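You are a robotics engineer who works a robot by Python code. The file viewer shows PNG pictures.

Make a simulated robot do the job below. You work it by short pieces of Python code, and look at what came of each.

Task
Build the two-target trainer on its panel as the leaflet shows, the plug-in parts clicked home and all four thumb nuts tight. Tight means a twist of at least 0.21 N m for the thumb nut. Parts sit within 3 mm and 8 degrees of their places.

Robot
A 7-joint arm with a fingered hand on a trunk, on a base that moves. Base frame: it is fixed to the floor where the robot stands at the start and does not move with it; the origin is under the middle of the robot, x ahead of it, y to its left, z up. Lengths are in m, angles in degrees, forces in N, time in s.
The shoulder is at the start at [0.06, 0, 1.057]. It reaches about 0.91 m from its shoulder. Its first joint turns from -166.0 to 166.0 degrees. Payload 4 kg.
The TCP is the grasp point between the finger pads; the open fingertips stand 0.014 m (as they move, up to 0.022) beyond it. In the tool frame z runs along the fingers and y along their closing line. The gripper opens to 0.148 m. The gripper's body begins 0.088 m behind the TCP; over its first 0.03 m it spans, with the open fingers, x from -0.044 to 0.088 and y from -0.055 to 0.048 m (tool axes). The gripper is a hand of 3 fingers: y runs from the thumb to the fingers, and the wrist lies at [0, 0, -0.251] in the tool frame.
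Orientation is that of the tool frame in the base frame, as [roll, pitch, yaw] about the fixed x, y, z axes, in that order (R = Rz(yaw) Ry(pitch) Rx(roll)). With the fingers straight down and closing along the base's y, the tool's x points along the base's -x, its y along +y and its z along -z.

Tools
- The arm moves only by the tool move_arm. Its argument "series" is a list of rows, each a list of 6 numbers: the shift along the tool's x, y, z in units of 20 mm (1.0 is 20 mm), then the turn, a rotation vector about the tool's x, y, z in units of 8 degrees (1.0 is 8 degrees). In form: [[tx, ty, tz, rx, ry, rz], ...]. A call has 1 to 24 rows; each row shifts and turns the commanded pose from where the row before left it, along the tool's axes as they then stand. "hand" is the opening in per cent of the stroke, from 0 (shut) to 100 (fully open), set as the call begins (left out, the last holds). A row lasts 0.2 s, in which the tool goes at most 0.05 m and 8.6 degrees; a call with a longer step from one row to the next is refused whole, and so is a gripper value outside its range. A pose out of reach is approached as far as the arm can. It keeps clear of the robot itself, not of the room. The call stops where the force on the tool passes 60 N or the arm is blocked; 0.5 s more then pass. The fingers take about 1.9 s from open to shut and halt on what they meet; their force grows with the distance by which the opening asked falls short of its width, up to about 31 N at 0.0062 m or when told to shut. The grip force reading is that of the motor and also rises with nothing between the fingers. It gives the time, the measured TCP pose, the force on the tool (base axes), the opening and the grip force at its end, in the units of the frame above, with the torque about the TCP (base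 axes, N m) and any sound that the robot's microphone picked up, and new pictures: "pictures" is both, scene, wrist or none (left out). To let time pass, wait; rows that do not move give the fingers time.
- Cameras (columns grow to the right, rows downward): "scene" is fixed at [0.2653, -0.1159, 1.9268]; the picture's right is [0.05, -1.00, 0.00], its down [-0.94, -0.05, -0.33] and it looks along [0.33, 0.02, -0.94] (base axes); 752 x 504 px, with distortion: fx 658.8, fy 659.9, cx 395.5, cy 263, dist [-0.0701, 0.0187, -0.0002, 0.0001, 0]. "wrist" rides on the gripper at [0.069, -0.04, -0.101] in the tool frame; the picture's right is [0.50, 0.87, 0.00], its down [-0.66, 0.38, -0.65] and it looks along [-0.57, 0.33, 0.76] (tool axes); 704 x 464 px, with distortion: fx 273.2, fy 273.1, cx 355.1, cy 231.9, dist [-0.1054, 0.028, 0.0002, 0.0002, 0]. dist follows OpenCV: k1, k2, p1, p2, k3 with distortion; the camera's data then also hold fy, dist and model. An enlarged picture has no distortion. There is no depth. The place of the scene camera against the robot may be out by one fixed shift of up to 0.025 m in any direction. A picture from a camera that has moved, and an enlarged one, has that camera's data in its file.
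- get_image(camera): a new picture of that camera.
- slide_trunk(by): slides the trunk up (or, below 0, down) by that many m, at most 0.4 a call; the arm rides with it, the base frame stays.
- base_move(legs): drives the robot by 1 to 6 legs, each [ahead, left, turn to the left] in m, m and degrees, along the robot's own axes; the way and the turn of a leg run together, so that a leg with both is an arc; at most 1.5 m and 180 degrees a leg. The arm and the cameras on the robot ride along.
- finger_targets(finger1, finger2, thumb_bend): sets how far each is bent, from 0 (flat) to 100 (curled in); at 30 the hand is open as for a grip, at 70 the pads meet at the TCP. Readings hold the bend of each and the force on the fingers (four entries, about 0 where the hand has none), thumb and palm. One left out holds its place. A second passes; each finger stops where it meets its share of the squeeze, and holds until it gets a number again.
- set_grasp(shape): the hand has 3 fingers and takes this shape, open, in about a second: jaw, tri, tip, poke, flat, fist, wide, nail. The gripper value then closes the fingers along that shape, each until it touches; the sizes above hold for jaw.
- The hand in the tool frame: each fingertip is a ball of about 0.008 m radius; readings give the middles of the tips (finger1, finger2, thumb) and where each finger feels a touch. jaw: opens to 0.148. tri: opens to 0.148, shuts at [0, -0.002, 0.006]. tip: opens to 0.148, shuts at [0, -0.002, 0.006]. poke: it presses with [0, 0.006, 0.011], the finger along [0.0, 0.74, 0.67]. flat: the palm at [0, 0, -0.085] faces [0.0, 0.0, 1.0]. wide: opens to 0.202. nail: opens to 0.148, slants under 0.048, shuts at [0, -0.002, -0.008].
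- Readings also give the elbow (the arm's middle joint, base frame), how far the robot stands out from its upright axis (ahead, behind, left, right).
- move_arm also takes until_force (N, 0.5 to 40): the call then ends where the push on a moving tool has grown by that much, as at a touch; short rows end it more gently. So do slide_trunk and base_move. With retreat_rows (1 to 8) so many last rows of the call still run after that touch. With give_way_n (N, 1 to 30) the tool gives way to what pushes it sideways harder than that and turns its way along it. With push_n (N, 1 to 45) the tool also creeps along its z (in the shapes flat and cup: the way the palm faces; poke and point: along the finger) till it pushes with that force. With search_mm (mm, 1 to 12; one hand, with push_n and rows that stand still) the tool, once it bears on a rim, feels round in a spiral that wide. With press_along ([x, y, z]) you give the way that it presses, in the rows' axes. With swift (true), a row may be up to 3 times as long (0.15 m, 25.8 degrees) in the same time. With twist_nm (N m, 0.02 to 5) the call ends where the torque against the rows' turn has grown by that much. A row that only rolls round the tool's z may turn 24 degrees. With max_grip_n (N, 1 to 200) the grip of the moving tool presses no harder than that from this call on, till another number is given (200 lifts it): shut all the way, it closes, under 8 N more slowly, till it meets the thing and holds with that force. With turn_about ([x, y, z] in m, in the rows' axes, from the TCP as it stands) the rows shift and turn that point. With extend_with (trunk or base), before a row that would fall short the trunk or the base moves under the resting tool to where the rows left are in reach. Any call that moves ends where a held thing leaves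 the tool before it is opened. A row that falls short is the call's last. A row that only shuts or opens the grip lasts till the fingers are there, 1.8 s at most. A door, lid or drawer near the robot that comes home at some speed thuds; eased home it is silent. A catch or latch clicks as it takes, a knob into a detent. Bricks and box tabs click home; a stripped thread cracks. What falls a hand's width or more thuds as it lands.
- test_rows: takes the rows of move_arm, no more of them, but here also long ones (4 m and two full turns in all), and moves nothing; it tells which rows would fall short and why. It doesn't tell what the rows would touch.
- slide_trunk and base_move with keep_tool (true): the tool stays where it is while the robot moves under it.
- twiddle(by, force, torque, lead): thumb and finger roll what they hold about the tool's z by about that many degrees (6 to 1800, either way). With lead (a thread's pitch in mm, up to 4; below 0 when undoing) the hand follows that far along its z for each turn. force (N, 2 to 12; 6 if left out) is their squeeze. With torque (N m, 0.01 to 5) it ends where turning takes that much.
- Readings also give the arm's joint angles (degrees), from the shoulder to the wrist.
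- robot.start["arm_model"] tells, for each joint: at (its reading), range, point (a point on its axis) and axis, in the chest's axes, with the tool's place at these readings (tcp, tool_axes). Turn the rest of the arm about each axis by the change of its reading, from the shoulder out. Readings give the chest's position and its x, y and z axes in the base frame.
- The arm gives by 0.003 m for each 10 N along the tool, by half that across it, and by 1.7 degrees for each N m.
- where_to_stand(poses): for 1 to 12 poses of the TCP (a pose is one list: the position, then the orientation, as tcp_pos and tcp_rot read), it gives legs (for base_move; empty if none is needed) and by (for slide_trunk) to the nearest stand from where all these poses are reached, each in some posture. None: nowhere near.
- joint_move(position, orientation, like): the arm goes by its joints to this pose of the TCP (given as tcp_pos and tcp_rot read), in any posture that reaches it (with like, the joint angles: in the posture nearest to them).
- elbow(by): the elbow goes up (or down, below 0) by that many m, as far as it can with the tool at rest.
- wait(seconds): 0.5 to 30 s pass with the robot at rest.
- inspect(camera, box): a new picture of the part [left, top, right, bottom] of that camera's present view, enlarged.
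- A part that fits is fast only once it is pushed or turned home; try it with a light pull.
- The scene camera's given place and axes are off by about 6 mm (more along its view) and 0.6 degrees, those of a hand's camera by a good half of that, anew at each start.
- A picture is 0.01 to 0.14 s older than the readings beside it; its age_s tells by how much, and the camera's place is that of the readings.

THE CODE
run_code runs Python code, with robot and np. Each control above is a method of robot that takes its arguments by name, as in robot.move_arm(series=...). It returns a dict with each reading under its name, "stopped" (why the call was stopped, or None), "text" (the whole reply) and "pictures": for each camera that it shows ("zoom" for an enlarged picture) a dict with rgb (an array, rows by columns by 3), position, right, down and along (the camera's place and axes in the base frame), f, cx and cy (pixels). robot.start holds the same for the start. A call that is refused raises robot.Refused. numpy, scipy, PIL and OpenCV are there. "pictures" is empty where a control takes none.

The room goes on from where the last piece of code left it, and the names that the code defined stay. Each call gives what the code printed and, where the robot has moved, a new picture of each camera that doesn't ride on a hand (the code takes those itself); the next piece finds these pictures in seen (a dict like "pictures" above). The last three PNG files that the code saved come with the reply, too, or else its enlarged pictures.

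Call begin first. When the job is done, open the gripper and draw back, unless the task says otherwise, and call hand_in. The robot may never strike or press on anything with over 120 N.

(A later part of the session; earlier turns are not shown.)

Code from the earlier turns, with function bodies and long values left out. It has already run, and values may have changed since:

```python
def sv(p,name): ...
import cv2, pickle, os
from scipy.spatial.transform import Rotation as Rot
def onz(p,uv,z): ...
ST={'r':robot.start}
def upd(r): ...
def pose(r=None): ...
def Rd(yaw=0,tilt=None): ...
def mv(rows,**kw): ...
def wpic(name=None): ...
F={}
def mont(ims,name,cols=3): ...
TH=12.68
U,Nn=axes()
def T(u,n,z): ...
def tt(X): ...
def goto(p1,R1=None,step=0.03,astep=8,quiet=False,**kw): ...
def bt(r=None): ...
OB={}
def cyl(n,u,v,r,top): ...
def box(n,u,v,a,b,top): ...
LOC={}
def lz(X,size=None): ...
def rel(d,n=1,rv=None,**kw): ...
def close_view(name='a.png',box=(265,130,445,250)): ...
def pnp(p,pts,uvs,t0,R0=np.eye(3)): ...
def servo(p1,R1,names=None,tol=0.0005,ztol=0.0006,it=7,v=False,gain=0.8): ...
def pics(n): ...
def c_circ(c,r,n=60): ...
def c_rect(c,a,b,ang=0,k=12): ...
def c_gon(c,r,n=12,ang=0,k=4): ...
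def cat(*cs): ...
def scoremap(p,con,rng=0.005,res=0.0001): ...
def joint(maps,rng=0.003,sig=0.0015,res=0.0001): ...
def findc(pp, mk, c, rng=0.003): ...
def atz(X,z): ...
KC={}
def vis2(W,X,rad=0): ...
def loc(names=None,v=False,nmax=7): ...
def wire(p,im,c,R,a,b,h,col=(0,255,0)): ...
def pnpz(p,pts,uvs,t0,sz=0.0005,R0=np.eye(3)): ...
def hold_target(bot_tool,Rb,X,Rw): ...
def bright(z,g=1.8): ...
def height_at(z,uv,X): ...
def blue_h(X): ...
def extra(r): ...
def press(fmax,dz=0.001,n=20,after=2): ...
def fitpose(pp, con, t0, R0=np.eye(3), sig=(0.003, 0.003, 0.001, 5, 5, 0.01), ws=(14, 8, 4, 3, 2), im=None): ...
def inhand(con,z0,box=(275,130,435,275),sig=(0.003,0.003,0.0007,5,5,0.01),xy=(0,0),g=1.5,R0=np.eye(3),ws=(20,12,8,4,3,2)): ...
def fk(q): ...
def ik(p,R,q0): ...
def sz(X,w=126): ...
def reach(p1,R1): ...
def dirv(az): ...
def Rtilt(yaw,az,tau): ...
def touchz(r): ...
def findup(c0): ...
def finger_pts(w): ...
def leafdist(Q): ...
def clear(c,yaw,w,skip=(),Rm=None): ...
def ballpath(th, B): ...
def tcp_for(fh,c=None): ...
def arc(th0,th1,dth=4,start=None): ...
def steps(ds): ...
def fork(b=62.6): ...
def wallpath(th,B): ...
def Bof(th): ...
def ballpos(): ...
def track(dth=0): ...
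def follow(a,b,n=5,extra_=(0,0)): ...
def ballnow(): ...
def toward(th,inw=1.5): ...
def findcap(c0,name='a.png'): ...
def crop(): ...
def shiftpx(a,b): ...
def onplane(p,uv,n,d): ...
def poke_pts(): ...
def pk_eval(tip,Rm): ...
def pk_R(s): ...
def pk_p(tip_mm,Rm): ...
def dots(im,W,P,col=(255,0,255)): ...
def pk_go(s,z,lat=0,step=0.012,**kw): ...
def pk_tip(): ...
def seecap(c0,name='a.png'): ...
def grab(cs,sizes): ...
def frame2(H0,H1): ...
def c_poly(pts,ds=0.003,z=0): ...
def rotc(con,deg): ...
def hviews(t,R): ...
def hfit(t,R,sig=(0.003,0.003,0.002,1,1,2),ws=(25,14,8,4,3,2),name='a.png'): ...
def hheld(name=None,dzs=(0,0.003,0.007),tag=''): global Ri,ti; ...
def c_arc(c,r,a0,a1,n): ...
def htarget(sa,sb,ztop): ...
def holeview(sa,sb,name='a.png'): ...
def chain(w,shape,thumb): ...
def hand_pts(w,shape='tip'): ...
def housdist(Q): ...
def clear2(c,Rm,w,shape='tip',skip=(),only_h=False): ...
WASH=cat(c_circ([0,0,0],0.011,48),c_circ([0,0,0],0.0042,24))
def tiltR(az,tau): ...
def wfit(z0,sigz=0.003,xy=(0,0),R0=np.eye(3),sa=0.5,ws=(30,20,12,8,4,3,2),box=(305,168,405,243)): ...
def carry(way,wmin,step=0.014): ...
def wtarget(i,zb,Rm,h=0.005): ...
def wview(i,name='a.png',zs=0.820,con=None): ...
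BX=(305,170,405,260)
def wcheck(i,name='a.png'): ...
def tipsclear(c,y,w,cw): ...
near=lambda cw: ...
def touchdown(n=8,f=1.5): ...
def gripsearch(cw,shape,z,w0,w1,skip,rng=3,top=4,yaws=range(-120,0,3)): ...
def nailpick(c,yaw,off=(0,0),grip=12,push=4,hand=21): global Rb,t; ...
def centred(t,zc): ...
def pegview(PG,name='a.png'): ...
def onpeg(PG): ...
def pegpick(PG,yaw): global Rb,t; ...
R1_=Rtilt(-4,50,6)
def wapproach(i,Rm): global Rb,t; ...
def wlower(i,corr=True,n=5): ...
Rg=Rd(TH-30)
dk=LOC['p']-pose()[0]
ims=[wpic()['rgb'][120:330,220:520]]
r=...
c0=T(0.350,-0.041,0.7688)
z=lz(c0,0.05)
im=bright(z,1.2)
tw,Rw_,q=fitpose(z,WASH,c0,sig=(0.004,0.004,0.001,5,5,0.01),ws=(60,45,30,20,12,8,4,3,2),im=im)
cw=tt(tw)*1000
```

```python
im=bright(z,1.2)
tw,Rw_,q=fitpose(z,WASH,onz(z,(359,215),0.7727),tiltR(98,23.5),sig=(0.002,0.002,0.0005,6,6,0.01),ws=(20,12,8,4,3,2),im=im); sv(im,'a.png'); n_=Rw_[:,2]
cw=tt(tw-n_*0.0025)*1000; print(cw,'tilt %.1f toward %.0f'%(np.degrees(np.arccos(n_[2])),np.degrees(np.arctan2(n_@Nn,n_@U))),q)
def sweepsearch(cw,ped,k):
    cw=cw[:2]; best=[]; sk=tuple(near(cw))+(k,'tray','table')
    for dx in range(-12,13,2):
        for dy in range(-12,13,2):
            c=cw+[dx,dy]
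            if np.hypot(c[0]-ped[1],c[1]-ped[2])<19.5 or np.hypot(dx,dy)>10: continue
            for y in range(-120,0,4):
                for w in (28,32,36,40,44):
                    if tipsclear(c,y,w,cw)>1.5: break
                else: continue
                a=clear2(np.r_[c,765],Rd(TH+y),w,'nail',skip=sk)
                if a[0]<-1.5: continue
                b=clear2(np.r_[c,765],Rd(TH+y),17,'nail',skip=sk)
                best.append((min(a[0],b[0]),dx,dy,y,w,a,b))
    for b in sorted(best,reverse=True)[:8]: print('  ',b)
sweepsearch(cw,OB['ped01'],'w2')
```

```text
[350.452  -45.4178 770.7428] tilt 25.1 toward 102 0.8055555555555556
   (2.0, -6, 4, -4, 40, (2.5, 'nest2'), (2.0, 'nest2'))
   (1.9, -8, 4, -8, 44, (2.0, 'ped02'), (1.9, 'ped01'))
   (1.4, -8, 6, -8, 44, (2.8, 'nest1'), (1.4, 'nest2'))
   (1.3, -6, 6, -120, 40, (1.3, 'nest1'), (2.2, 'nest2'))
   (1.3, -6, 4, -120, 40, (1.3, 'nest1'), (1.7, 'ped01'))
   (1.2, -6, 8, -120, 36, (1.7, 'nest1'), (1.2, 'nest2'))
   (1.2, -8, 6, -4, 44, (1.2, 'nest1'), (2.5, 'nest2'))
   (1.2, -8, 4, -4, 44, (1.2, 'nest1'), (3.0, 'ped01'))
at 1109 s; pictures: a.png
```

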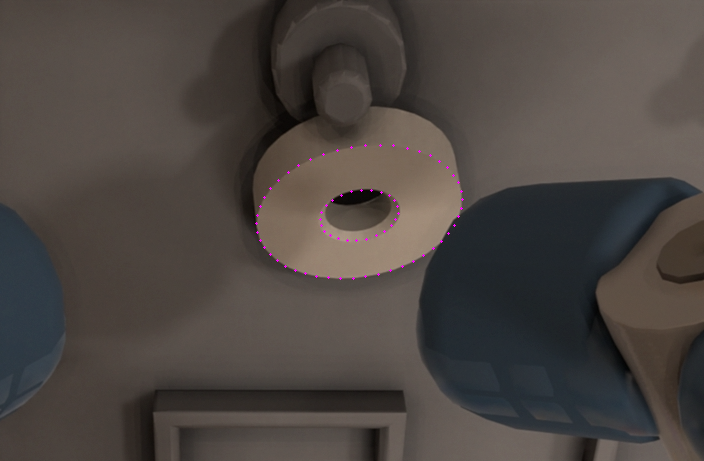

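```python
KC['w2']=(WASH[0]@Rw_.T+tw,WASH[1]@Rw_.T); cyl('w2',350.4,-45.4,11.5,777)
Rg=Rd(TH-4); c=T(0.3442,-0.0410,0)
goto(atz(c,0.86),Rg,quiet=True); r=upd(robot.set_grasp(shape='nail')); mv([[0]*6]*4,hand=27)
goto(atz(c,0.81),Rg,quiet=True); goto(atz(c,0.79),Rg,quiet=True,step=0.008); loc(v=True)
rel(atz(c,0.779)-LOC['p'],n=3,rest=1); loc(v=True)
rel(atz(c,0.7695)-LOC['p'],n=3,rest=1,until_force=2); loc(v=True)
r=touchdown(f=1.0); print(r.get('touch')); z0=close_view(None,(275,150,435,270)); KC.pop('w2')
r=rel([0,0,0.001],rest=2); print(r['mean force'])
r=mv([[0]*6]*3,hand=21,max_grip_n=4); bt(r); z1_=close_view(None,(275,150,435,270))
r=mv([[0]*6]*3,hand=15.5); bt(r); z2_=close_view(None,(275,150,435,270))
mont([cv2.resize(i['rgb'],None,fx=0.66,fy=0.66,interpolation=cv2.INTER_AREA) for i in (z0,z1_,z2_)],'a.png')
```

```text
loc [346.29 -40.51 787.42] yaw -3.95 tilt 0.10 -0.40 ['pd11:0.39', 'pd02:0.44', 'pd01:0.24', 'w2:0.13', 'pd10:0.24', 'pd03:0.31', 'nest:0.36'] d [ 0.1  0.1 -0.8]
loc [345.11 -40.1  779.82] yaw -3.88 tilt 0.08 -0.22 ['pd11:0.38', 'pd02:0.43', 'pd01:0.29', 'pd10:0.28', 'pd03:0.28', 'nest:0.45'] d [-0.2  0.9 -1.2]
loc [344.66 -41.28 769.41] yaw -3.93 tilt 0.10 -0.29 ['pd11:0.35', 'pd02:0.36', 'pd01:0.24', 'pd10:0.24', 'pd03:0.29', 'pd00:0.12', 'nest:0.52'] d [ 0.6 -0.2 -0.4]
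[344.8 -42.1 769.7] [0.06, -0.35, -0.13] [0.0, 0.0, 0.0, 0.0, 0.0, 0.0]
[344.1 -40.9 768.3] [-0.02, 0.27, 0.11] [0.0, 0.0, 0.1, 0.0, 0.0, 0.0]
[342.6 -41.9 767.6] [-0.27, -0.1, -0.11] [0.0, 0.1, 0.0, 0.0, 0.1, 0.0]
[343.5 -41.7 766.3] [-0.09, 0.1, 0.15] [0.1, 0.0, 0.1, 0.0, 0.1, 0.0]
[343.5 -41.7 766.3] [0.27, 0.14, 0.43] [0.0, 0.1, 0.0, 0.0, 0.2, 0.1]
[343.4 -41.6 766.3] [-0.12, 0.17, 2.97] [1.8, 1.8, 0.0, 0.0, 0.1, 0.0]
[[0.0202, 0.0117, 0.0001], [-0.0198, 0.0122, 0.0003], None]
[0.78, 0.77, 3.48]
t=1124.7 T=[342.5 -43.1 765.6] yaw-TH=-3.8 tilt=(0.1,-0.2) F=(0.2,0.6,-0.2) Tq=[0.0, 0.01, 0.01] w=0.0309 g=4.1 q7=-121.3 stop=stopped in row 3: the held thing left the tool; the commanded pose is now the measured one | mean force: [0.42, 0.43, 1.98] | stopped in row 3: the held thing left the tool; the commanded pose is now the measured one
t=1125.9 T=[342.5 -43.  765.6] yaw-TH=-3.8 tilt=(0.1,-0.2) F=(-0.1,-0.6,1.0) Tq=[-0.02, 0.04, -0.04] w=0.0231 g=3.2 q7=-121.3 stop=None | mean force: [-0.13, -0.44, 0.93] | touch: [[0.0114, 0.0055, -0.0078], -, [0.0011, -0.0131, -0.0081]]
at 1126 s; pictures: scene, a.png
```

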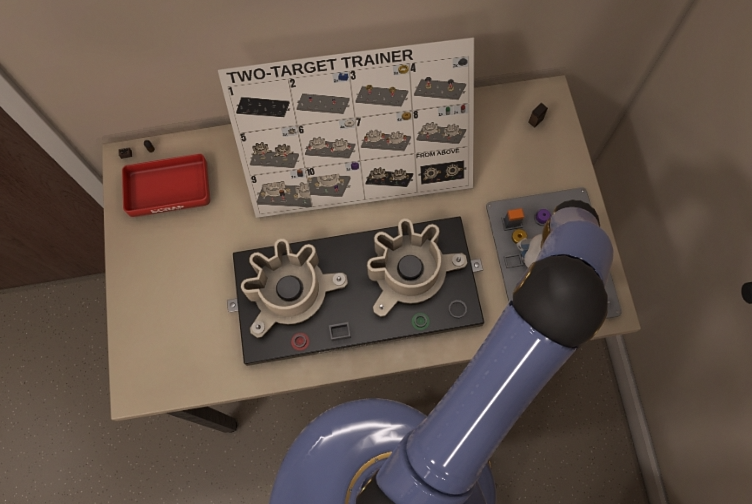

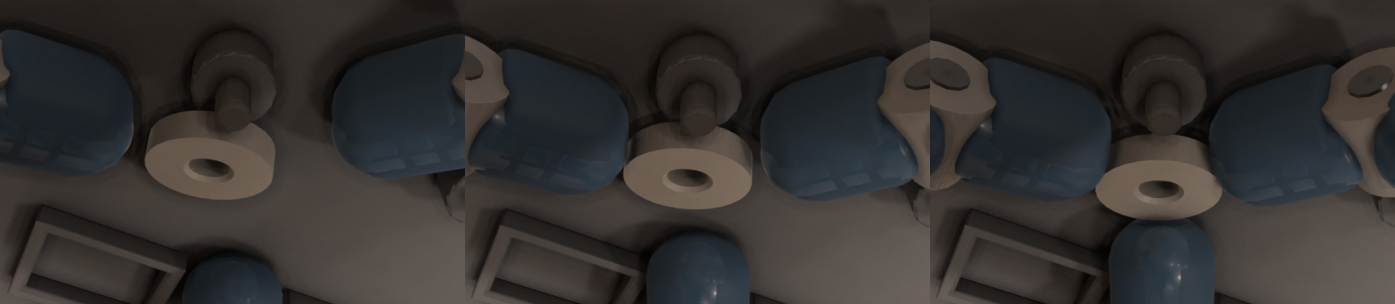

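```python
r=rel(dirv(118)*0.003+[0,0,0.0005],n=2,rest=1); bt(r)
r=mv([[0]*6]*3,hand=21); bt(r); rel([0,0,0.002],rest=1)
loc(v=True); t,Rb,im=wfit(-0.002,box=(295,160,425,260),sa=3,ws=(45,30,20,12,8,4,3,2)); sv(im,'a.png')
cw=tt(LOC['p']+LOC['R']@t)*1000; print(cw); OB.pop('w2')
b=gripsearch(cw,'nail',765,29,16,(),yaws=range(-16,8,2))
```

```text
t=1126.9 T=[341.3 -38.3 765.7] yaw-TH=-3.8 tilt=(0.2,-0.2) F=(-0.0,1.2,0.5) Tq=[-0.01, 0.01, -0.01] w=0.0213 g=0.7 q7=-120.9 stop=None | touch: [[0.0097, 0.0048, -0.0078], -, [-0.0002, -0.0163, -0.0025]]
t=1128.5 T=[341.4 -38.5 765.5] yaw-TH=-3.8 tilt=(0.2,-0.2) F=(-0.1,-0.2,-0.3) Tq=[-0.04, -0.02, 0.0] w=0.0307 g=0.1 q7=-120.9 stop=None | mean force: [-0.06, -0.06, 0.5] | touch: [-, -, [0.0, -0.0234, 0.0001]]
loc [342.23 -37.25 765.34] yaw -3.85 tilt 0.20 -0.32 ['pd11:0.26', 'pd01:0.17', 'pd02:0.26', 'pd10:0.24', 'pd03:0.31', 'nest:0.40'] d [0.4 0.2 0.9]
inhand [ 1.89 -0.67 -3.34] [-0.1 -0.3 -0. ] 0.78
[342.7534 -39.1633 768.6983]
   (2.0, 0.0, 0.0, -2, (2.0, 'nest1'), (2.8, 'nest2'))
   (2.0, 0.0, 0.0, -4, (2.0, 'nest2'), (2.2, 'nest2'))
   (1.9, -1.5, 0.0, -6, (2.5, 'nest1'), (2.7, 'nest2'))
   (1.8, 0.0, -1.5, -4, (2.4, 'nest2'), (2.9, 'nest2'))
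at 1129 s; pictures: scene, a.png
```

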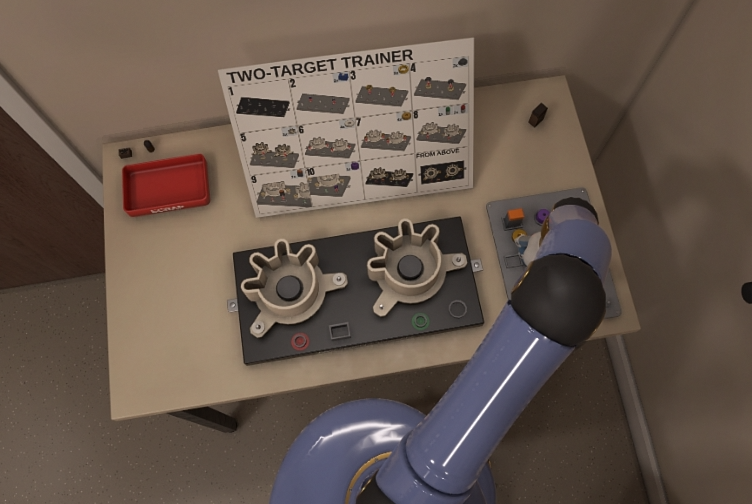

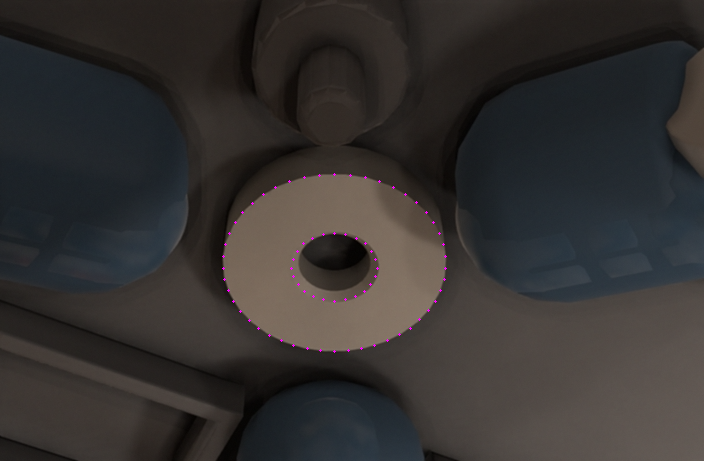

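```python
for u,nm in [(303,'00'),(353,'01'),(403,'02')]:
    print(u,[(y,clear2(np.array([u,-60,775.5]),Rd(TH+y),28,'nail',skip=('tray','table','peg'+nm,'ped'+nm))) for y in (-30,-20,-10,-4,5,15)])
r=rel(pose()[1]@np.array([t[0]-0.0003,t[1],0]),rest=1)
r=touchdown(f=2.5)
r=mv([[0]*6]*4,hand=0,max_grip_n=14); bt(r); print(r['finger forces'])
r=rel([0,0,0.006],n=1,rest=1); bt(r)
r=rel([0,0,0.018],n=5); bt(r)
t,Rb,im=wfit(-0.002,sigz=0.0004,box=BX,sa=5); sv(im,'a.png')
```

```text
303 [(-30, (10.1, 'nutD')), (-20, (8.7, 'peg01')), (-10, (3.5, 'peg01')), (-4, (1.8, 'peg01')), (5, (2.0, 'peg01')), (15, (5.8, 'peg01'))]
353 [(-30, (10.1, 'nutD')), (-20, (3.5, 'nutD')), (-10, (-1.1, 'nutD')), (-4, (-2.1, 'nutD')), (5, (-2.5, 'nutD')), (15, (-1.7, 'nutD'))]
403 [(-30, (-6.8, 'ledR')), (-20, (-0.9, 'ledR')), (-10, (3.5, 'peg03')), (-4, (1.8, 'peg03')), (5, (2.0, 'peg03')), (15, (5.8, 'peg03'))]
[342.  -41.2 766.9] [-0.2, -0.34, 0.02] [0.0, 0.1, 0.0, 0.0, 0.1, 0.0]
[342.5 -40.8 765.3] [-0.18, -0.08, 0.51] [0.2, 0.2, 0.0, 0.0, 0.4, 0.0]
[341.4 -41.  765.4] [-0.66, -0.4, 3.6] [1.6, 1.2, 0.0, 0.0, 1.4, 0.0]
t=1133.4 T=[341.1 -40.7 765. ] yaw-TH=-3.8 tilt=(0.2,-0.1) F=(-1.0,0.5,3.5) Tq=[-0.01, 0.01, -0.02] w=0.0191 g=5.4 q7=-120.9 stop=None | mean force: [-0.14, 0.17, 4.18] | touch: [[0.0097, 0.005, -0.0064], [-0.0092, 0.0056, -0.0064], [-0.0007, -0.0106, -0.0057]]
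[3.8, 4.0, 0.0, 0.0, 3.1, 0.0]
t=1134.3 T=[339.5 -39.4 769.3] yaw-TH=-3.8 tilt=(0.1,-0.2) F=(0.4,-0.7,-0.3) Tq=[-0.01, 0.02, 0.0] w=0.0183 g=8.8 q7=-121.0 stop=None | touch: [[0.0103, 0.0058, -0.0028], [-0.0089, 0.006, -0.0018], [-0.0002, -0.0107, -0.0019]]
t=1135.6 T=[340.2 -39.9 788.7] yaw-TH=-3.8 tilt=(0.2,-0.1) F=(-0.3,0.1,0.3) Tq=[0.0, -0.02, 0.0] w=0.0164 g=14.3 q7=-121.3 stop=None | touch: [[0.0094, 0.0044, -0.002], [-0.0091, 0.0052, -0.002], [-0.0014, -0.0121, -0.0011]]
inhand [ 0.8  -0.94 -2.11] [ 0.2 -1.4 -0. ] 0.51
at 1136 s; pictures: scene, a.png
```

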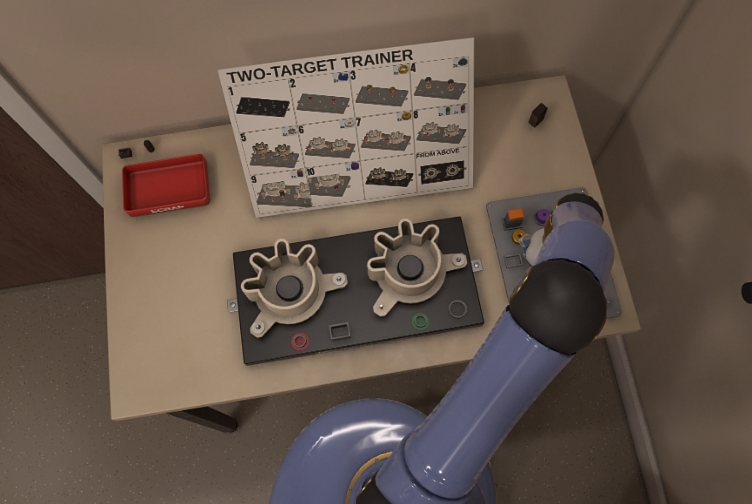

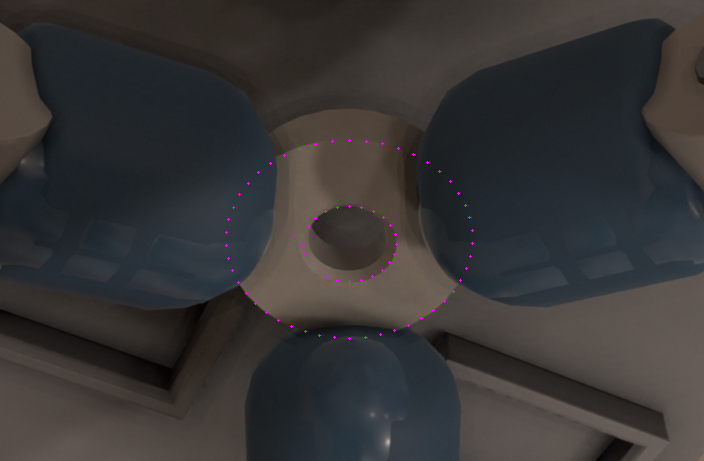

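```python
PG=T(0.353,-0.05995,0.780); Rg=Rd(TH-26)
r=goto(T(0.347,-0.050,0.7875),Rd(TH-15),step=0.005,astep=2.5); r=goto(T(0.353,-0.060,0.7875),Rg,step=0.005,astep=2.5)
t,Rb,im=wfit(-0.002,sigz=0.0003,box=BX,sa=4)
loc(v=True); pegview(PG,'b.png')
r=onpeg(PG); close_view('a.png',BX)
```

```text
t=1137.1 T=[348.2 -51.1 788.8] yaw-TH=-14.9 tilt=(-0.1,-0.2) F=(-1.2,0.8,-0.2) Tq=[-0.01, -0.02, -0.02] w=0.0163 g=14.1 q7=-114.1 stop=None | touch: [[0.01, 0.0033, -0.0024], [-0.0098, 0.0047, -0.0018], [-0.0009, -0.0115, -0.0014]]
t=1138.5 T=[354.4 -59.  785.8] yaw-TH=-26.0 tilt=(-0.0,-0.1) F=(0.0,0.9,0.3) Tq=[-0.03, -0.01, 0.03] w=0.0163 g=14.0 q7=-106.4 stop=None | touch: [[0.01, 0.0038, -0.0018], [-0.0087, 0.0052, -0.002], [-0.0016, -0.0118, -0.0015]]
inhand [ 0.69 -0.95 -2.03] [ 0.  -1.5  0. ] 0.54
loc [354.75 -57.67 784.08] yaw -26.10 tilt -0.09 -0.18 ['pd11:0.39', 'pd12:0.23', 'pd10:0.26', 'pd02:0.14', 'pd13:0.20'] d [-0.1  1.1 -0.1]
[-0.0024 -0.0013  0.0004]
[351.2 -59.9 784.8] [-0.12 -0.44 -0.2 ] [10.5, 10.7, 0.0, 0.0, 12.7, 0.1] 0.0163 []
[350.4 -62.1 784.3] [ 0.64 -0.03  1.2 ] [10.4, 11.5, 0.0, 0.0, 13.2, 0.0] 0.0163 []
[350.7 -60.5 780.6] [ 1.08 -0.21  2.43] [10.5, 11.6, 0.0, 0.0, 13.0, 0.0] 0.0165 []
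at 1142 s; pictures: scene, b.png, a.png
```

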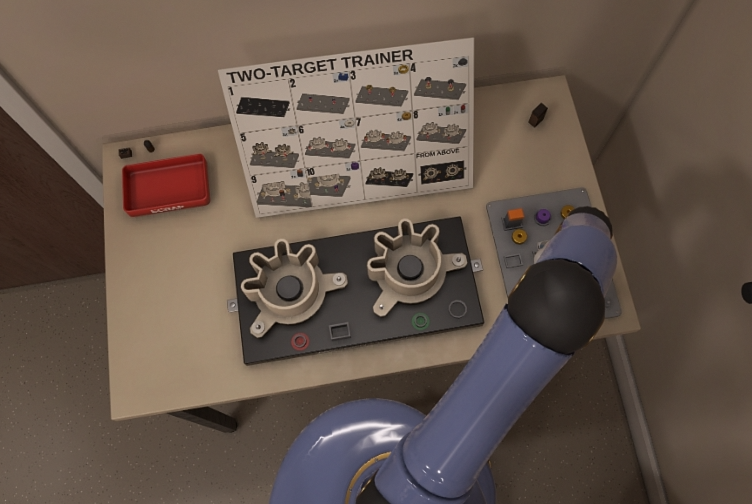

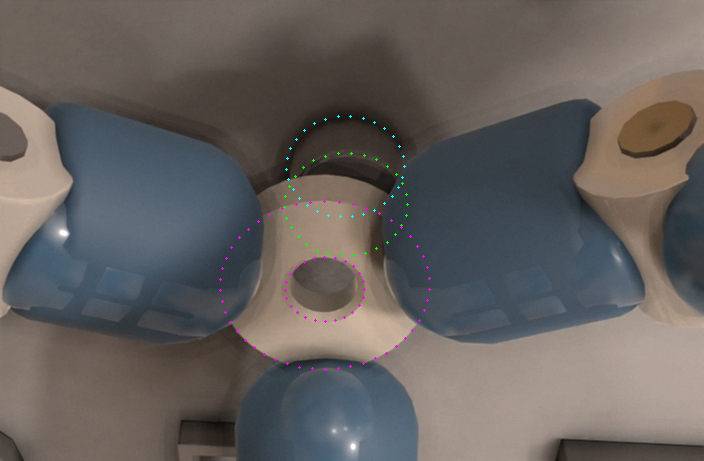

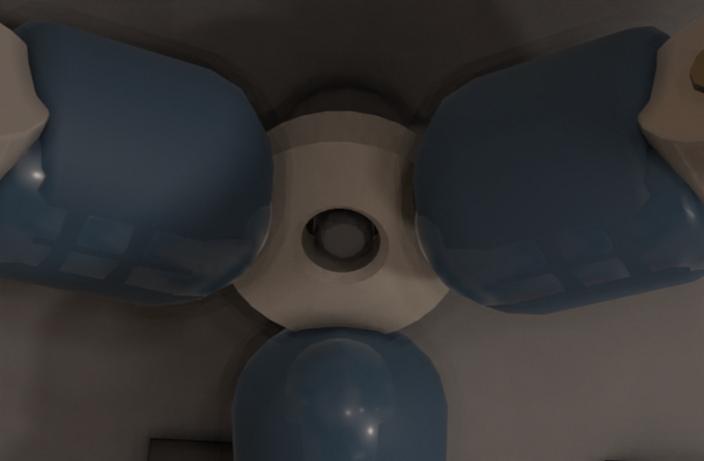

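```python
r=rel(U*0.0005+[0,0,-0.003],n=2,rest=2); bt(r)
r=mv([[0]*6]*3,hand=20); r=rel([0,0,0.065],n=4); close_view('b.png',(275,100,435,220))
print([(y,clear2(np.array([353,-60,780.6]),Rd(TH+y),31,skip=('tray','ped01','peg01','table'))) for y in range(-60,20,10)])
pegpick(PG,-28)
```

```text
t=1142.8 T=[349.5 -59.2 777.3] yaw-TH=-25.9 tilt=(0.0,-0.1) F=(0.5,0.4,-0.5) Tq=[0.01, -0.03, 0.01] w=0.0165 g=13.8 q7=-106.2 stop=None | mean force: [0.48, 0.03, 0.42] | touch: [[0.0099, 0.0041, -0.002], [-0.0093, 0.0048, -0.0022], [-0.0011, -0.0121, 0.0]]
[(-60, (3.5, 'peg00')), (-50, (5.2, 'peg00')), (-40, (9.2, 'nest2')), (-30, (8.9, 'nest2')), (-20, (4.8, 'nutD')), (-10, (0.4, 'nutD')), (0, (-1.8, 'nutD')), (10, (-1.7, 'nutD'))]
inhand [ 0.68  1.92 15.89] [ 0.1 -0.2 -0. ] 0.74
inhand [-1.15  0.64  8.02] [-0.  -0.3 -0. ] 0.76
inhand [ 0.32 -0.83  4.51] [-0.  -0.3  0. ] 0.76
inhand [0.63 0.05 3.86] [ 0.  -0.2 -0. ] 0.76
t=1154.3 T=[353.5 -60.1 781.9] yaw-TH=-28.0 tilt=(-0.1,-0.3) F=(-0.1,0.1,0.1) Tq=[0.0, -0.01, 0.01] w=0.0323 g=0.1 q7=-104.4 stop=None | mean force: [0.27, -0.01, -0.11]
t=1155.9 T=[353.5 -60.1 781.7] yaw-TH=-28.0 tilt=(-0.1,-0.2) F=(-0.7,0.1,-0.9) Tq=[0.01, 0.04, -0.01] w=0.0192 g=3.7 q7=-104.4 stop=None | mean force: [-0.2, 0.19, 0.17] | touch: [[0.0104, 0.0057, 0.0064], [-0.0103, 0.0063, 0.0043], [-0.0004, -0.0101, 0.0056]]
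inhand [0.38 0.47 3.03] [-0.4  0.6  0. ] 0.65
t=1157.5 T=[353.1 -61.1 792.5] yaw-TH=-28.0 tilt=(-0.1,-0.2) F=(-0.6,-0.3,0.4) Tq=[-0.02, 0.01, 0.0] w=0.0192 g=4.2 q7=-104.5 stop=None | touch: [[0.011, 0.0066, 0.0059], [-0.01, 0.006, 0.006], [-0.0003, -0.0104, 0.0057]]
inhand [0.19 0.58 3.09] [-0.2  0.6  0. ] 0.64
at 1158 s; pictures: scene, b.png, a.png
```

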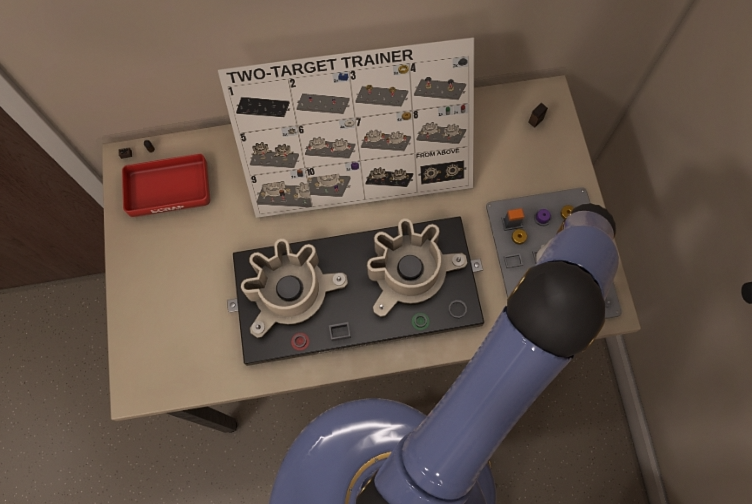

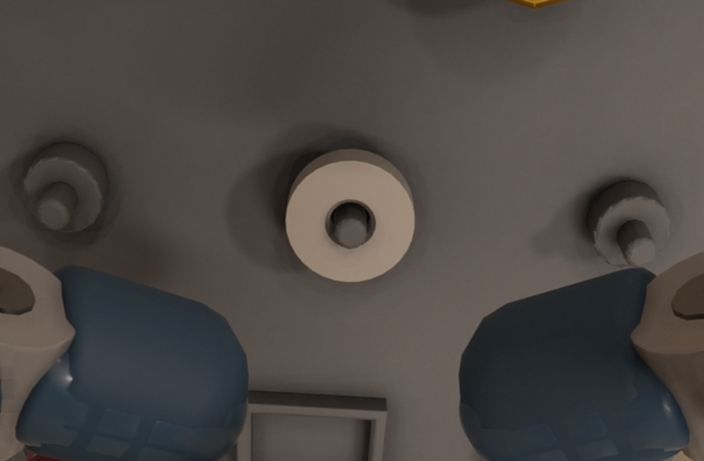

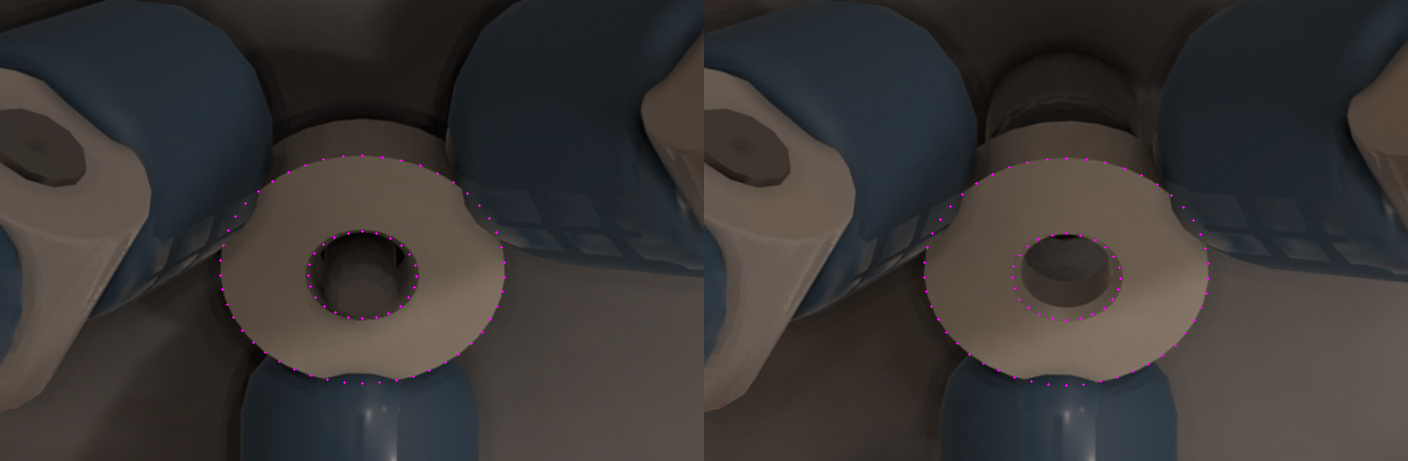

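```python
carry([(340,-68,835,-22),(290,-78,865,-12),(230,-85,880,-6),(165,-85,880,-4),(100,-80,880,-4),(45,-63,876,R1_)],0.0145)
wapproach(3,R1_)
X=LOC['p']+LOC['R']@(t+Rb@np.array([0,0,0.005]))
if np.linalg.norm((X-F['s3top'])[:2])<0.0012: wlower(3)
```

```text
t=1166.1 T=[ 44.  -62.7 877.2] yaw-TH=-4.0 tilt=(3.4,4.9) F=(0.7,0.4,0.0) Tq=[0.0, -0.03, 0.03] w=0.0206 g=4.4 q7=-74.7 stop=None | touch: [[0.0095, 0.0064, 0.0051], [-0.0095, 0.0056, 0.005], [0.0, -0.0099, 0.0055]]
inhand [0.47 0.78 2.91] [-0.1 -1.   0. ] 0.67
loc [ 44.01 -63.84 876.48] yaw -4.05 tilt 3.53 5.13 ['st3:0.44', 'lug3:0.75', 'sockG:0.58', 'green:0.55', 'rect:0.60', 'buzz:0.44', 'st2:0.39', 'lug2:0.50', 'st4:0.39', 'lug4:0.56'] d [-1.4  0.   0.4]
loc [ 46.59 -62.1  843.41] yaw -3.97 tilt 3.89 4.85 ['lug3:0.24', 'sockG:0.58', 'green:0.57', 'rect:0.38', 'buzz:0.48', 'st2:0.43', 'lug2:0.56', 'lug4:0.46'] d [-0.6  1.5  0.5]
inhand [0.6  0.69 2.69] [ 0.1 -0.9 -0. ] 0.68
clear 10.7
t=1169.0 T=[ 46.5 -62.1 831.8] yaw-TH=-4.0 tilt=(3.9,4.8) F=(0.4,0.4,0.8) Tq=[0.0, 0.02, 0.02] w=0.0206 g=3.8 q7=-66.2 stop=None | touch: [[0.01, 0.0064, 0.0049], [-0.0093, 0.006, 0.0047], [-0.0003, -0.0094, 0.0053]]
loc [ 46.71 -61.92 830.39] yaw -4.05 tilt 3.92 4.77 ['lug3:0.23', 'sockG:0.61', 'green:0.59', 'rect:0.25', 'buzz:0.41', 'st2:0.39', 'lug2:0.45', 'lug4:0.44'] d [-0.7  0.   0.5]
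loc [ 45.43 -62.79 830.15] yaw -4.08 tilt 3.97 4.89 ['lug3:0.24', 'sockG:0.66', 'green:0.64', 'rect:0.26', 'buzz:0.46', 'st2:0.38', 'lug2:0.38', 'lug4:0.44'] d [-1.1  0.7 -0.1]
servo 1 [0.2  0.31 0.07] ang 0.41 ['lug3:0.24', 'sockG:0.66', 'green:0.64', 'rect:0.26', 'buzz:0.46', 'st2:0.38', 'lug2:0.38', 'lug4:0.44']
inhand [0.48 0.77 2.71] [ 0.2 -0.8  0. ] 0.68
err [-0.24 -0.15  2.62]
[ 45.1 -62.7 829.6] [ 0.06  0.14 -0.03] [3.0, 3.2, 0.0, 0.0, 3.2, 0.1] []
[ 44.7 -63.8 828.1] [ 0.31 -0.29 -0.05] [3.2, 2.9, 0.1, 0.1, 3.2, 0.0] []
[ 45.3 -62.8 826.5] [ 0.3  -0.07 -0.13] [3.0, 3.0, 0.1, 0.1, 3.2, 0.0] []
[ 44.4 -62.4 823.8] [ 0.15 -0.01 -0.45] [3.1, 3.1, 0.0, 0.1, 3.2, 0.0] []
[ 44.9 -63.3 824.2] [ 0.94 -0.35  0.03] [2.6, 3.4, 0.0, 0.0, 3.5, 0.1] []
loc [ 45.31 -63.33 822.45] yaw -4.03 tilt 3.88 4.92 ['st3:0.45', 'lug3:0.20', 'sockG:0.61', 'green:0.59', 'rect:0.20', 'buzz:0.38', 'st2:0.47', 'lug2:0.35', 'lug4:0.38'] d [ 0.2 -0.3  0.7]
at 1174 s; pictures: scene, b.png, a.png
```

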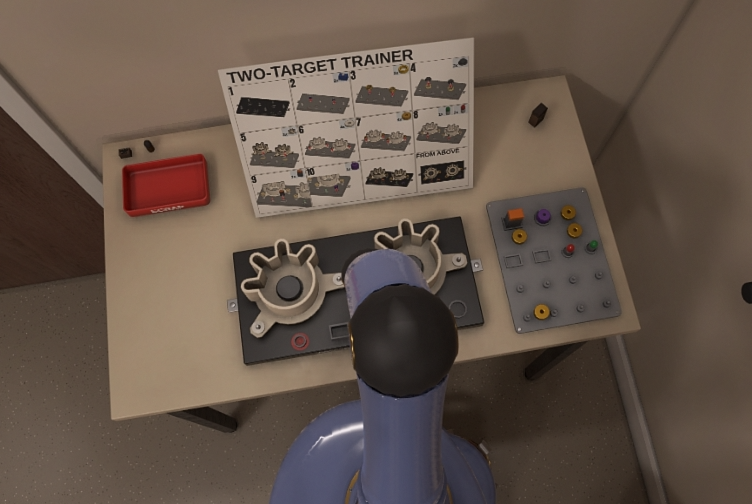

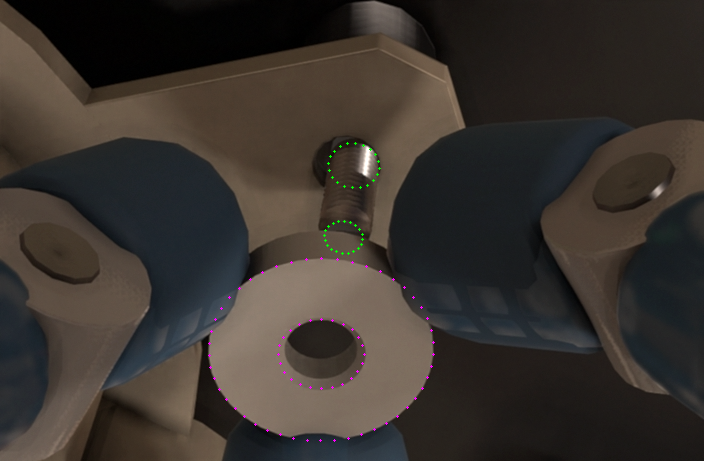

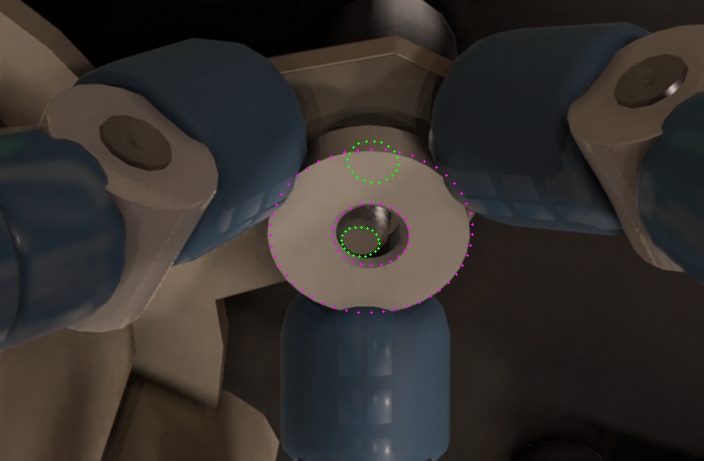

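```python
r=rel([0,0,0.001],rest=1); r=mv([[0]*6]*4,hand=18); bt(r)
r=rel([0,0,0.05],n=5,rest=1); wcheck(3,'b.png')
goto(T(0.1,-0.08,0.89),Rd(TH-10),quiet=True); mv([[0]*6]*2,hand=35); goto(T(0.34,-0.03,0.885),Rd(TH-30),quiet=True)
NP={'A':T(0.3227,0.0371,0.779),'B':T(0.426,0.0699,0.779),'C':T(0.4285,0.0312,0.779),'D':T(0.328,-0.112,0.780)}
NV=[]
for u,n,yw in [(0.335,-0.095,-30),(0.335,-0.10,-120),(0.385,0.05,-30)]:
    goto(T(u,n,0.85),Rd(TH+yw),quiet=True); loc(v=True)
    NV.append({k:lz(c,0.05) for k,c in NP.items() if vis2(LOC['W'],c)}); print(list(NV[-1]))
ims=[cv2.resize(bright(v[k],1.0)[:,120:584],(340,340),interpolation=cv2.INTER_AREA) if k in v else np.zeros((340,340,3),np.uint8) for v in NV for k in 'ABCD']
mont(ims,'a.png',4)
```

```text
t=1176.3 T=[ 44.4 -63.7 824. ] yaw-TH=-4.0 tilt=(4.0,4.9) F=(-0.3,0.7,0.9) Tq=[0.0, -0.03, 0.04] w=0.0268 g=0.0 q7=-64.6 stop=None | mean force: [0.32, -0.24, 0.07]
loc [ 46.29 -61.18 872.59] yaw -4.03 tilt 3.90 4.92 ['st3:0.34', 'lug3:0.70', 'sockG:0.59', 'green:0.53', 'rect:0.69', 'buzz:0.39', 'st2:0.42', 'lug2:0.45', 'lug4:0.45'] d [ 0.3 -0.  -0. ]
washer [ 45.2391 -62.6388 810.9396] [0.2451 0.2803 0.    ] 0.9791666666666666
loc [337.52 -92.49 847.22] yaw -29.91 tilt 0.23 0.13 ['pd11:0.31', 'pd10:0.28', 'pd12:0.30', 'pd01:0.26', 'pd00:0.20', 'pd13:0.28'] d [-0.3  0.1 -0.2]
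['A', 'B', 'C', 'D']
loc [ 333.22 -103.22  847.61] yaw -120.17 tilt 0.22 -0.29 ['pd10:0.31', 'pd00:0.31', 'pd11:0.25', 'nest1:0.58', 'nest:0.19', 'pd12:0.19'] d [ 0.8  1.2 -0. ]
['A', 'B', 'C', 'D']
loc [386.93  51.95 848.84] yaw -29.72 tilt -0.26 -0.34 ['nest:0.64', 'pu:0.71', 'nest1:0.62'] d [-0.2 -0.5  0.7]
['A', 'B', 'C']
at 1189 s; pictures: scene, b.png, a.png
```

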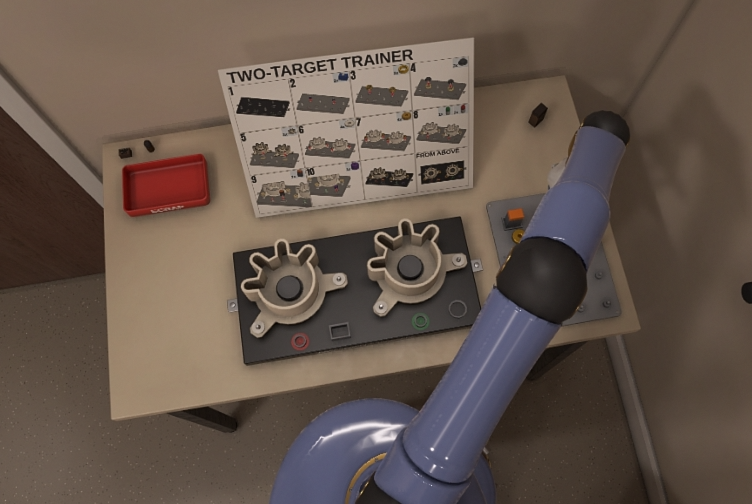

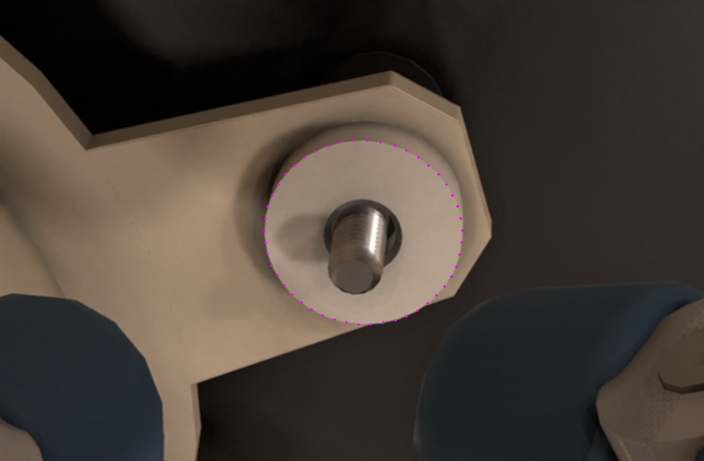

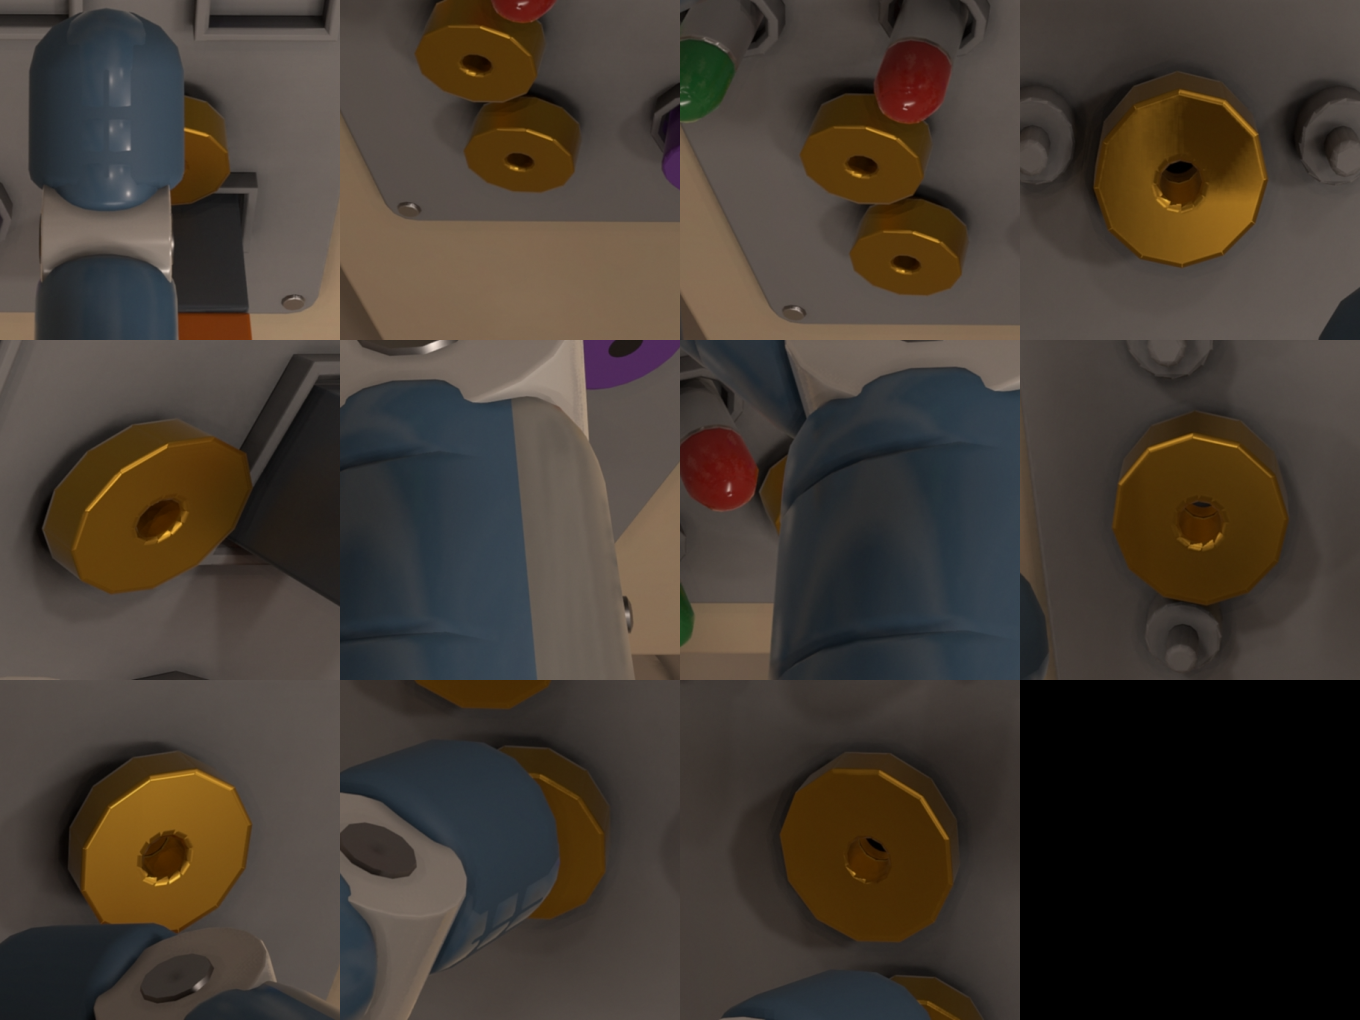

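```python
goto(T(0.385,0.0,0.85),Rd(TH-30),quiet=True)
Rm=Rtilt(-30,90,25); p=T(0.385,-0.085,0.822); print(clear2(tt(p)*1000,Rm,52))
goto(T(0.385,-0.07,0.85),Rm,quiet=True); goto(p,Rm,quiet=True,step=0.01); loc(v=True); wpic('w.png')
mont([lz(T(0.3227,0.0371,0.772),0.05)['rgb'],lz(T(0.4285,0.0312,0.772),0.05)['rgb']],'a.png')
z=robot.inspect(camera='scene',box=[355,112,425,160])['pictures']['zoom']; sv(bright(z,1.5),'b.png')
```

```text
(22.0, 'nutD')
loc [384.35 -85.37 820.77] yaw -32.66 tilt -0.29 24.50 ['pd12:0.22', 'pd11:0.24', 'pd13:0.24', 'pd10:0.31', 'pd02:0.26', 'pd01:0.21', 'pd03:0.20'] d [-0.5 -0.9  0.3]
at 1192 s; pictures: scene, w.png, a.png, b.png
```

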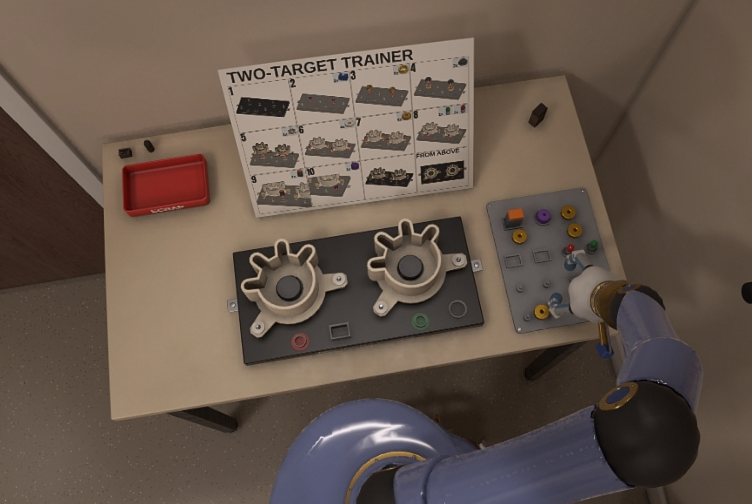

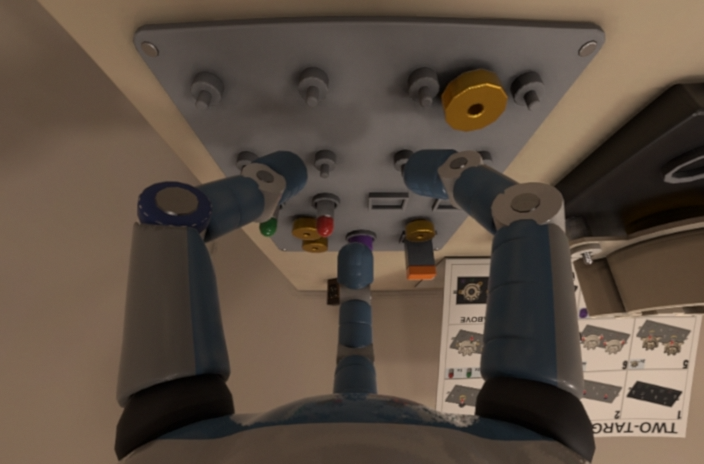

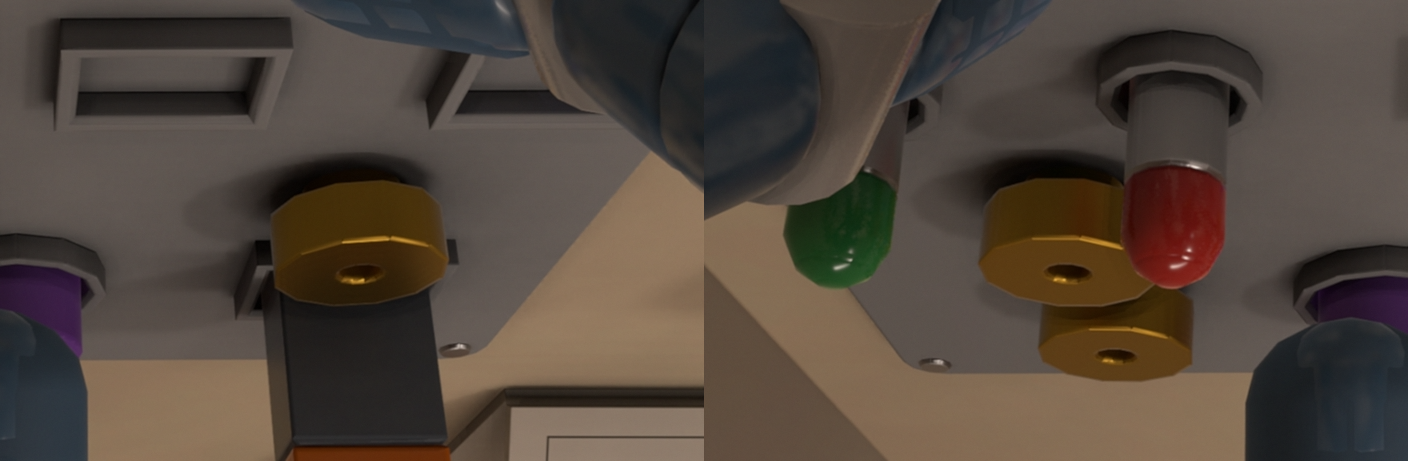

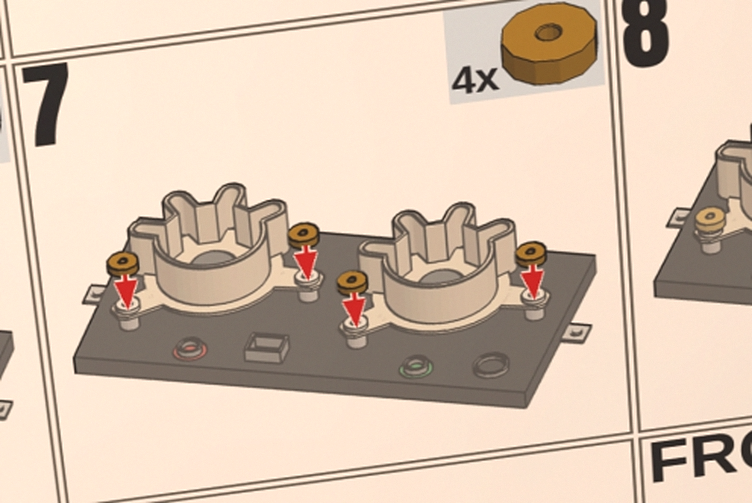

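```python
c_open=c_poly
def c_poly(V,k=4):
    P=[];N_=[]
    for a,b in zip(V,list(V[1:])+[V[0]]):
        a=np.array(a,float);b=np.array(b,float); e=(b-a)/np.linalg.norm(b-a)
        for s in (np.arange(k)+0.5)/k: P.append(a+(b-a)*s); N_.append([e[1],-e[0],0])
    return np.array(P),np.array(N_)
print(ST['r']['joint angles'],ST['r']['elbow'])
goto(T(0.385,-0.06,0.86),Rm,quiet=True); r=goto(T(0.385,-0.02,0.86),Rd(TH-30)); print(r['joint angles'],r['elbow'])
def gon(r,z=0,k=4): return c_poly([np.array([r*np.cos(a),r*np.sin(a),z]) for a in np.radians(np.arange(12)*30)],k)
NPOSE={}; ims=[]
for k,vs in [('A',[2,1]),('B',[0,2]),('C',[2,0]),('D',[0,1])]:
    pp=[NV[i][k] for i in vs]
    t0,R0,q=fitpose(pp,cat(c_circ([0,0,0],0.0137,48),c_circ([0,0,0],0.004,20)),NP[k],sig=(0.003,0.003,0.002,2,2,0.01),ws=(30,20,14,8,6))
    best=None
    for a in range(0,30,6):
        con=cat(gon(0.0135),c_circ([0,0,0],0.004,16))
        o=fitpose(pp,con,t0,Rot.from_euler('z',a,degrees=True).as_matrix(),sig=(0.001,0.001,0.001,2,2,3),ws=(6,4,3,2))
        if best is None or o[2]>best[2]: best=o
    tn,Rn_,q=best; NPOSE[k]=(tn,Rn_); print(k,np.round(tt(tn)*1000,2),Rot.from_matrix(Rn_).as_euler('xyz',degrees=True).round(1),round(q,2))
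    im=bright(pp[0],1.2).copy(); dots(im,pp[0],con[0]@Rn_.T+tn); ims.append(im[:,120:584])
mont(ims,'a.png',2)
```

```text
[85.7, 38.9, 29.6, 115.1, 14.0, 19.1, -136.7] [0.3048, -0.3596, 1.2995]
t=1194.1 T=[385.4 -21.1 858.5] yaw-TH=-29.9 tilt=(0.2,-0.1) F=(0.5,0.8,1.1) Tq=[0.02, 0.03, -0.01] w=0.0517 g=0.1 q7=-101.5 stop=None
[48.8, 40.7, 5.8, 89.1, -5.3, 50.3, -101.5] [0.4198, -0.2796, 1.2878]
A [322.84  37.13 779.3 ] [ 1.1 -0.5  6.5] 0.83
B [426.45  69.97 777.97] [-1.9  0.7 22. ] 0.51
C [428.96  32.12 777.96] [-0.2 -2.7 -3.4] 0.68
D [ 329.91 -110.86  777.68] [-3.  -1.5 16.2] 0.72
at 1194 s; pictures: scene, a.png
```

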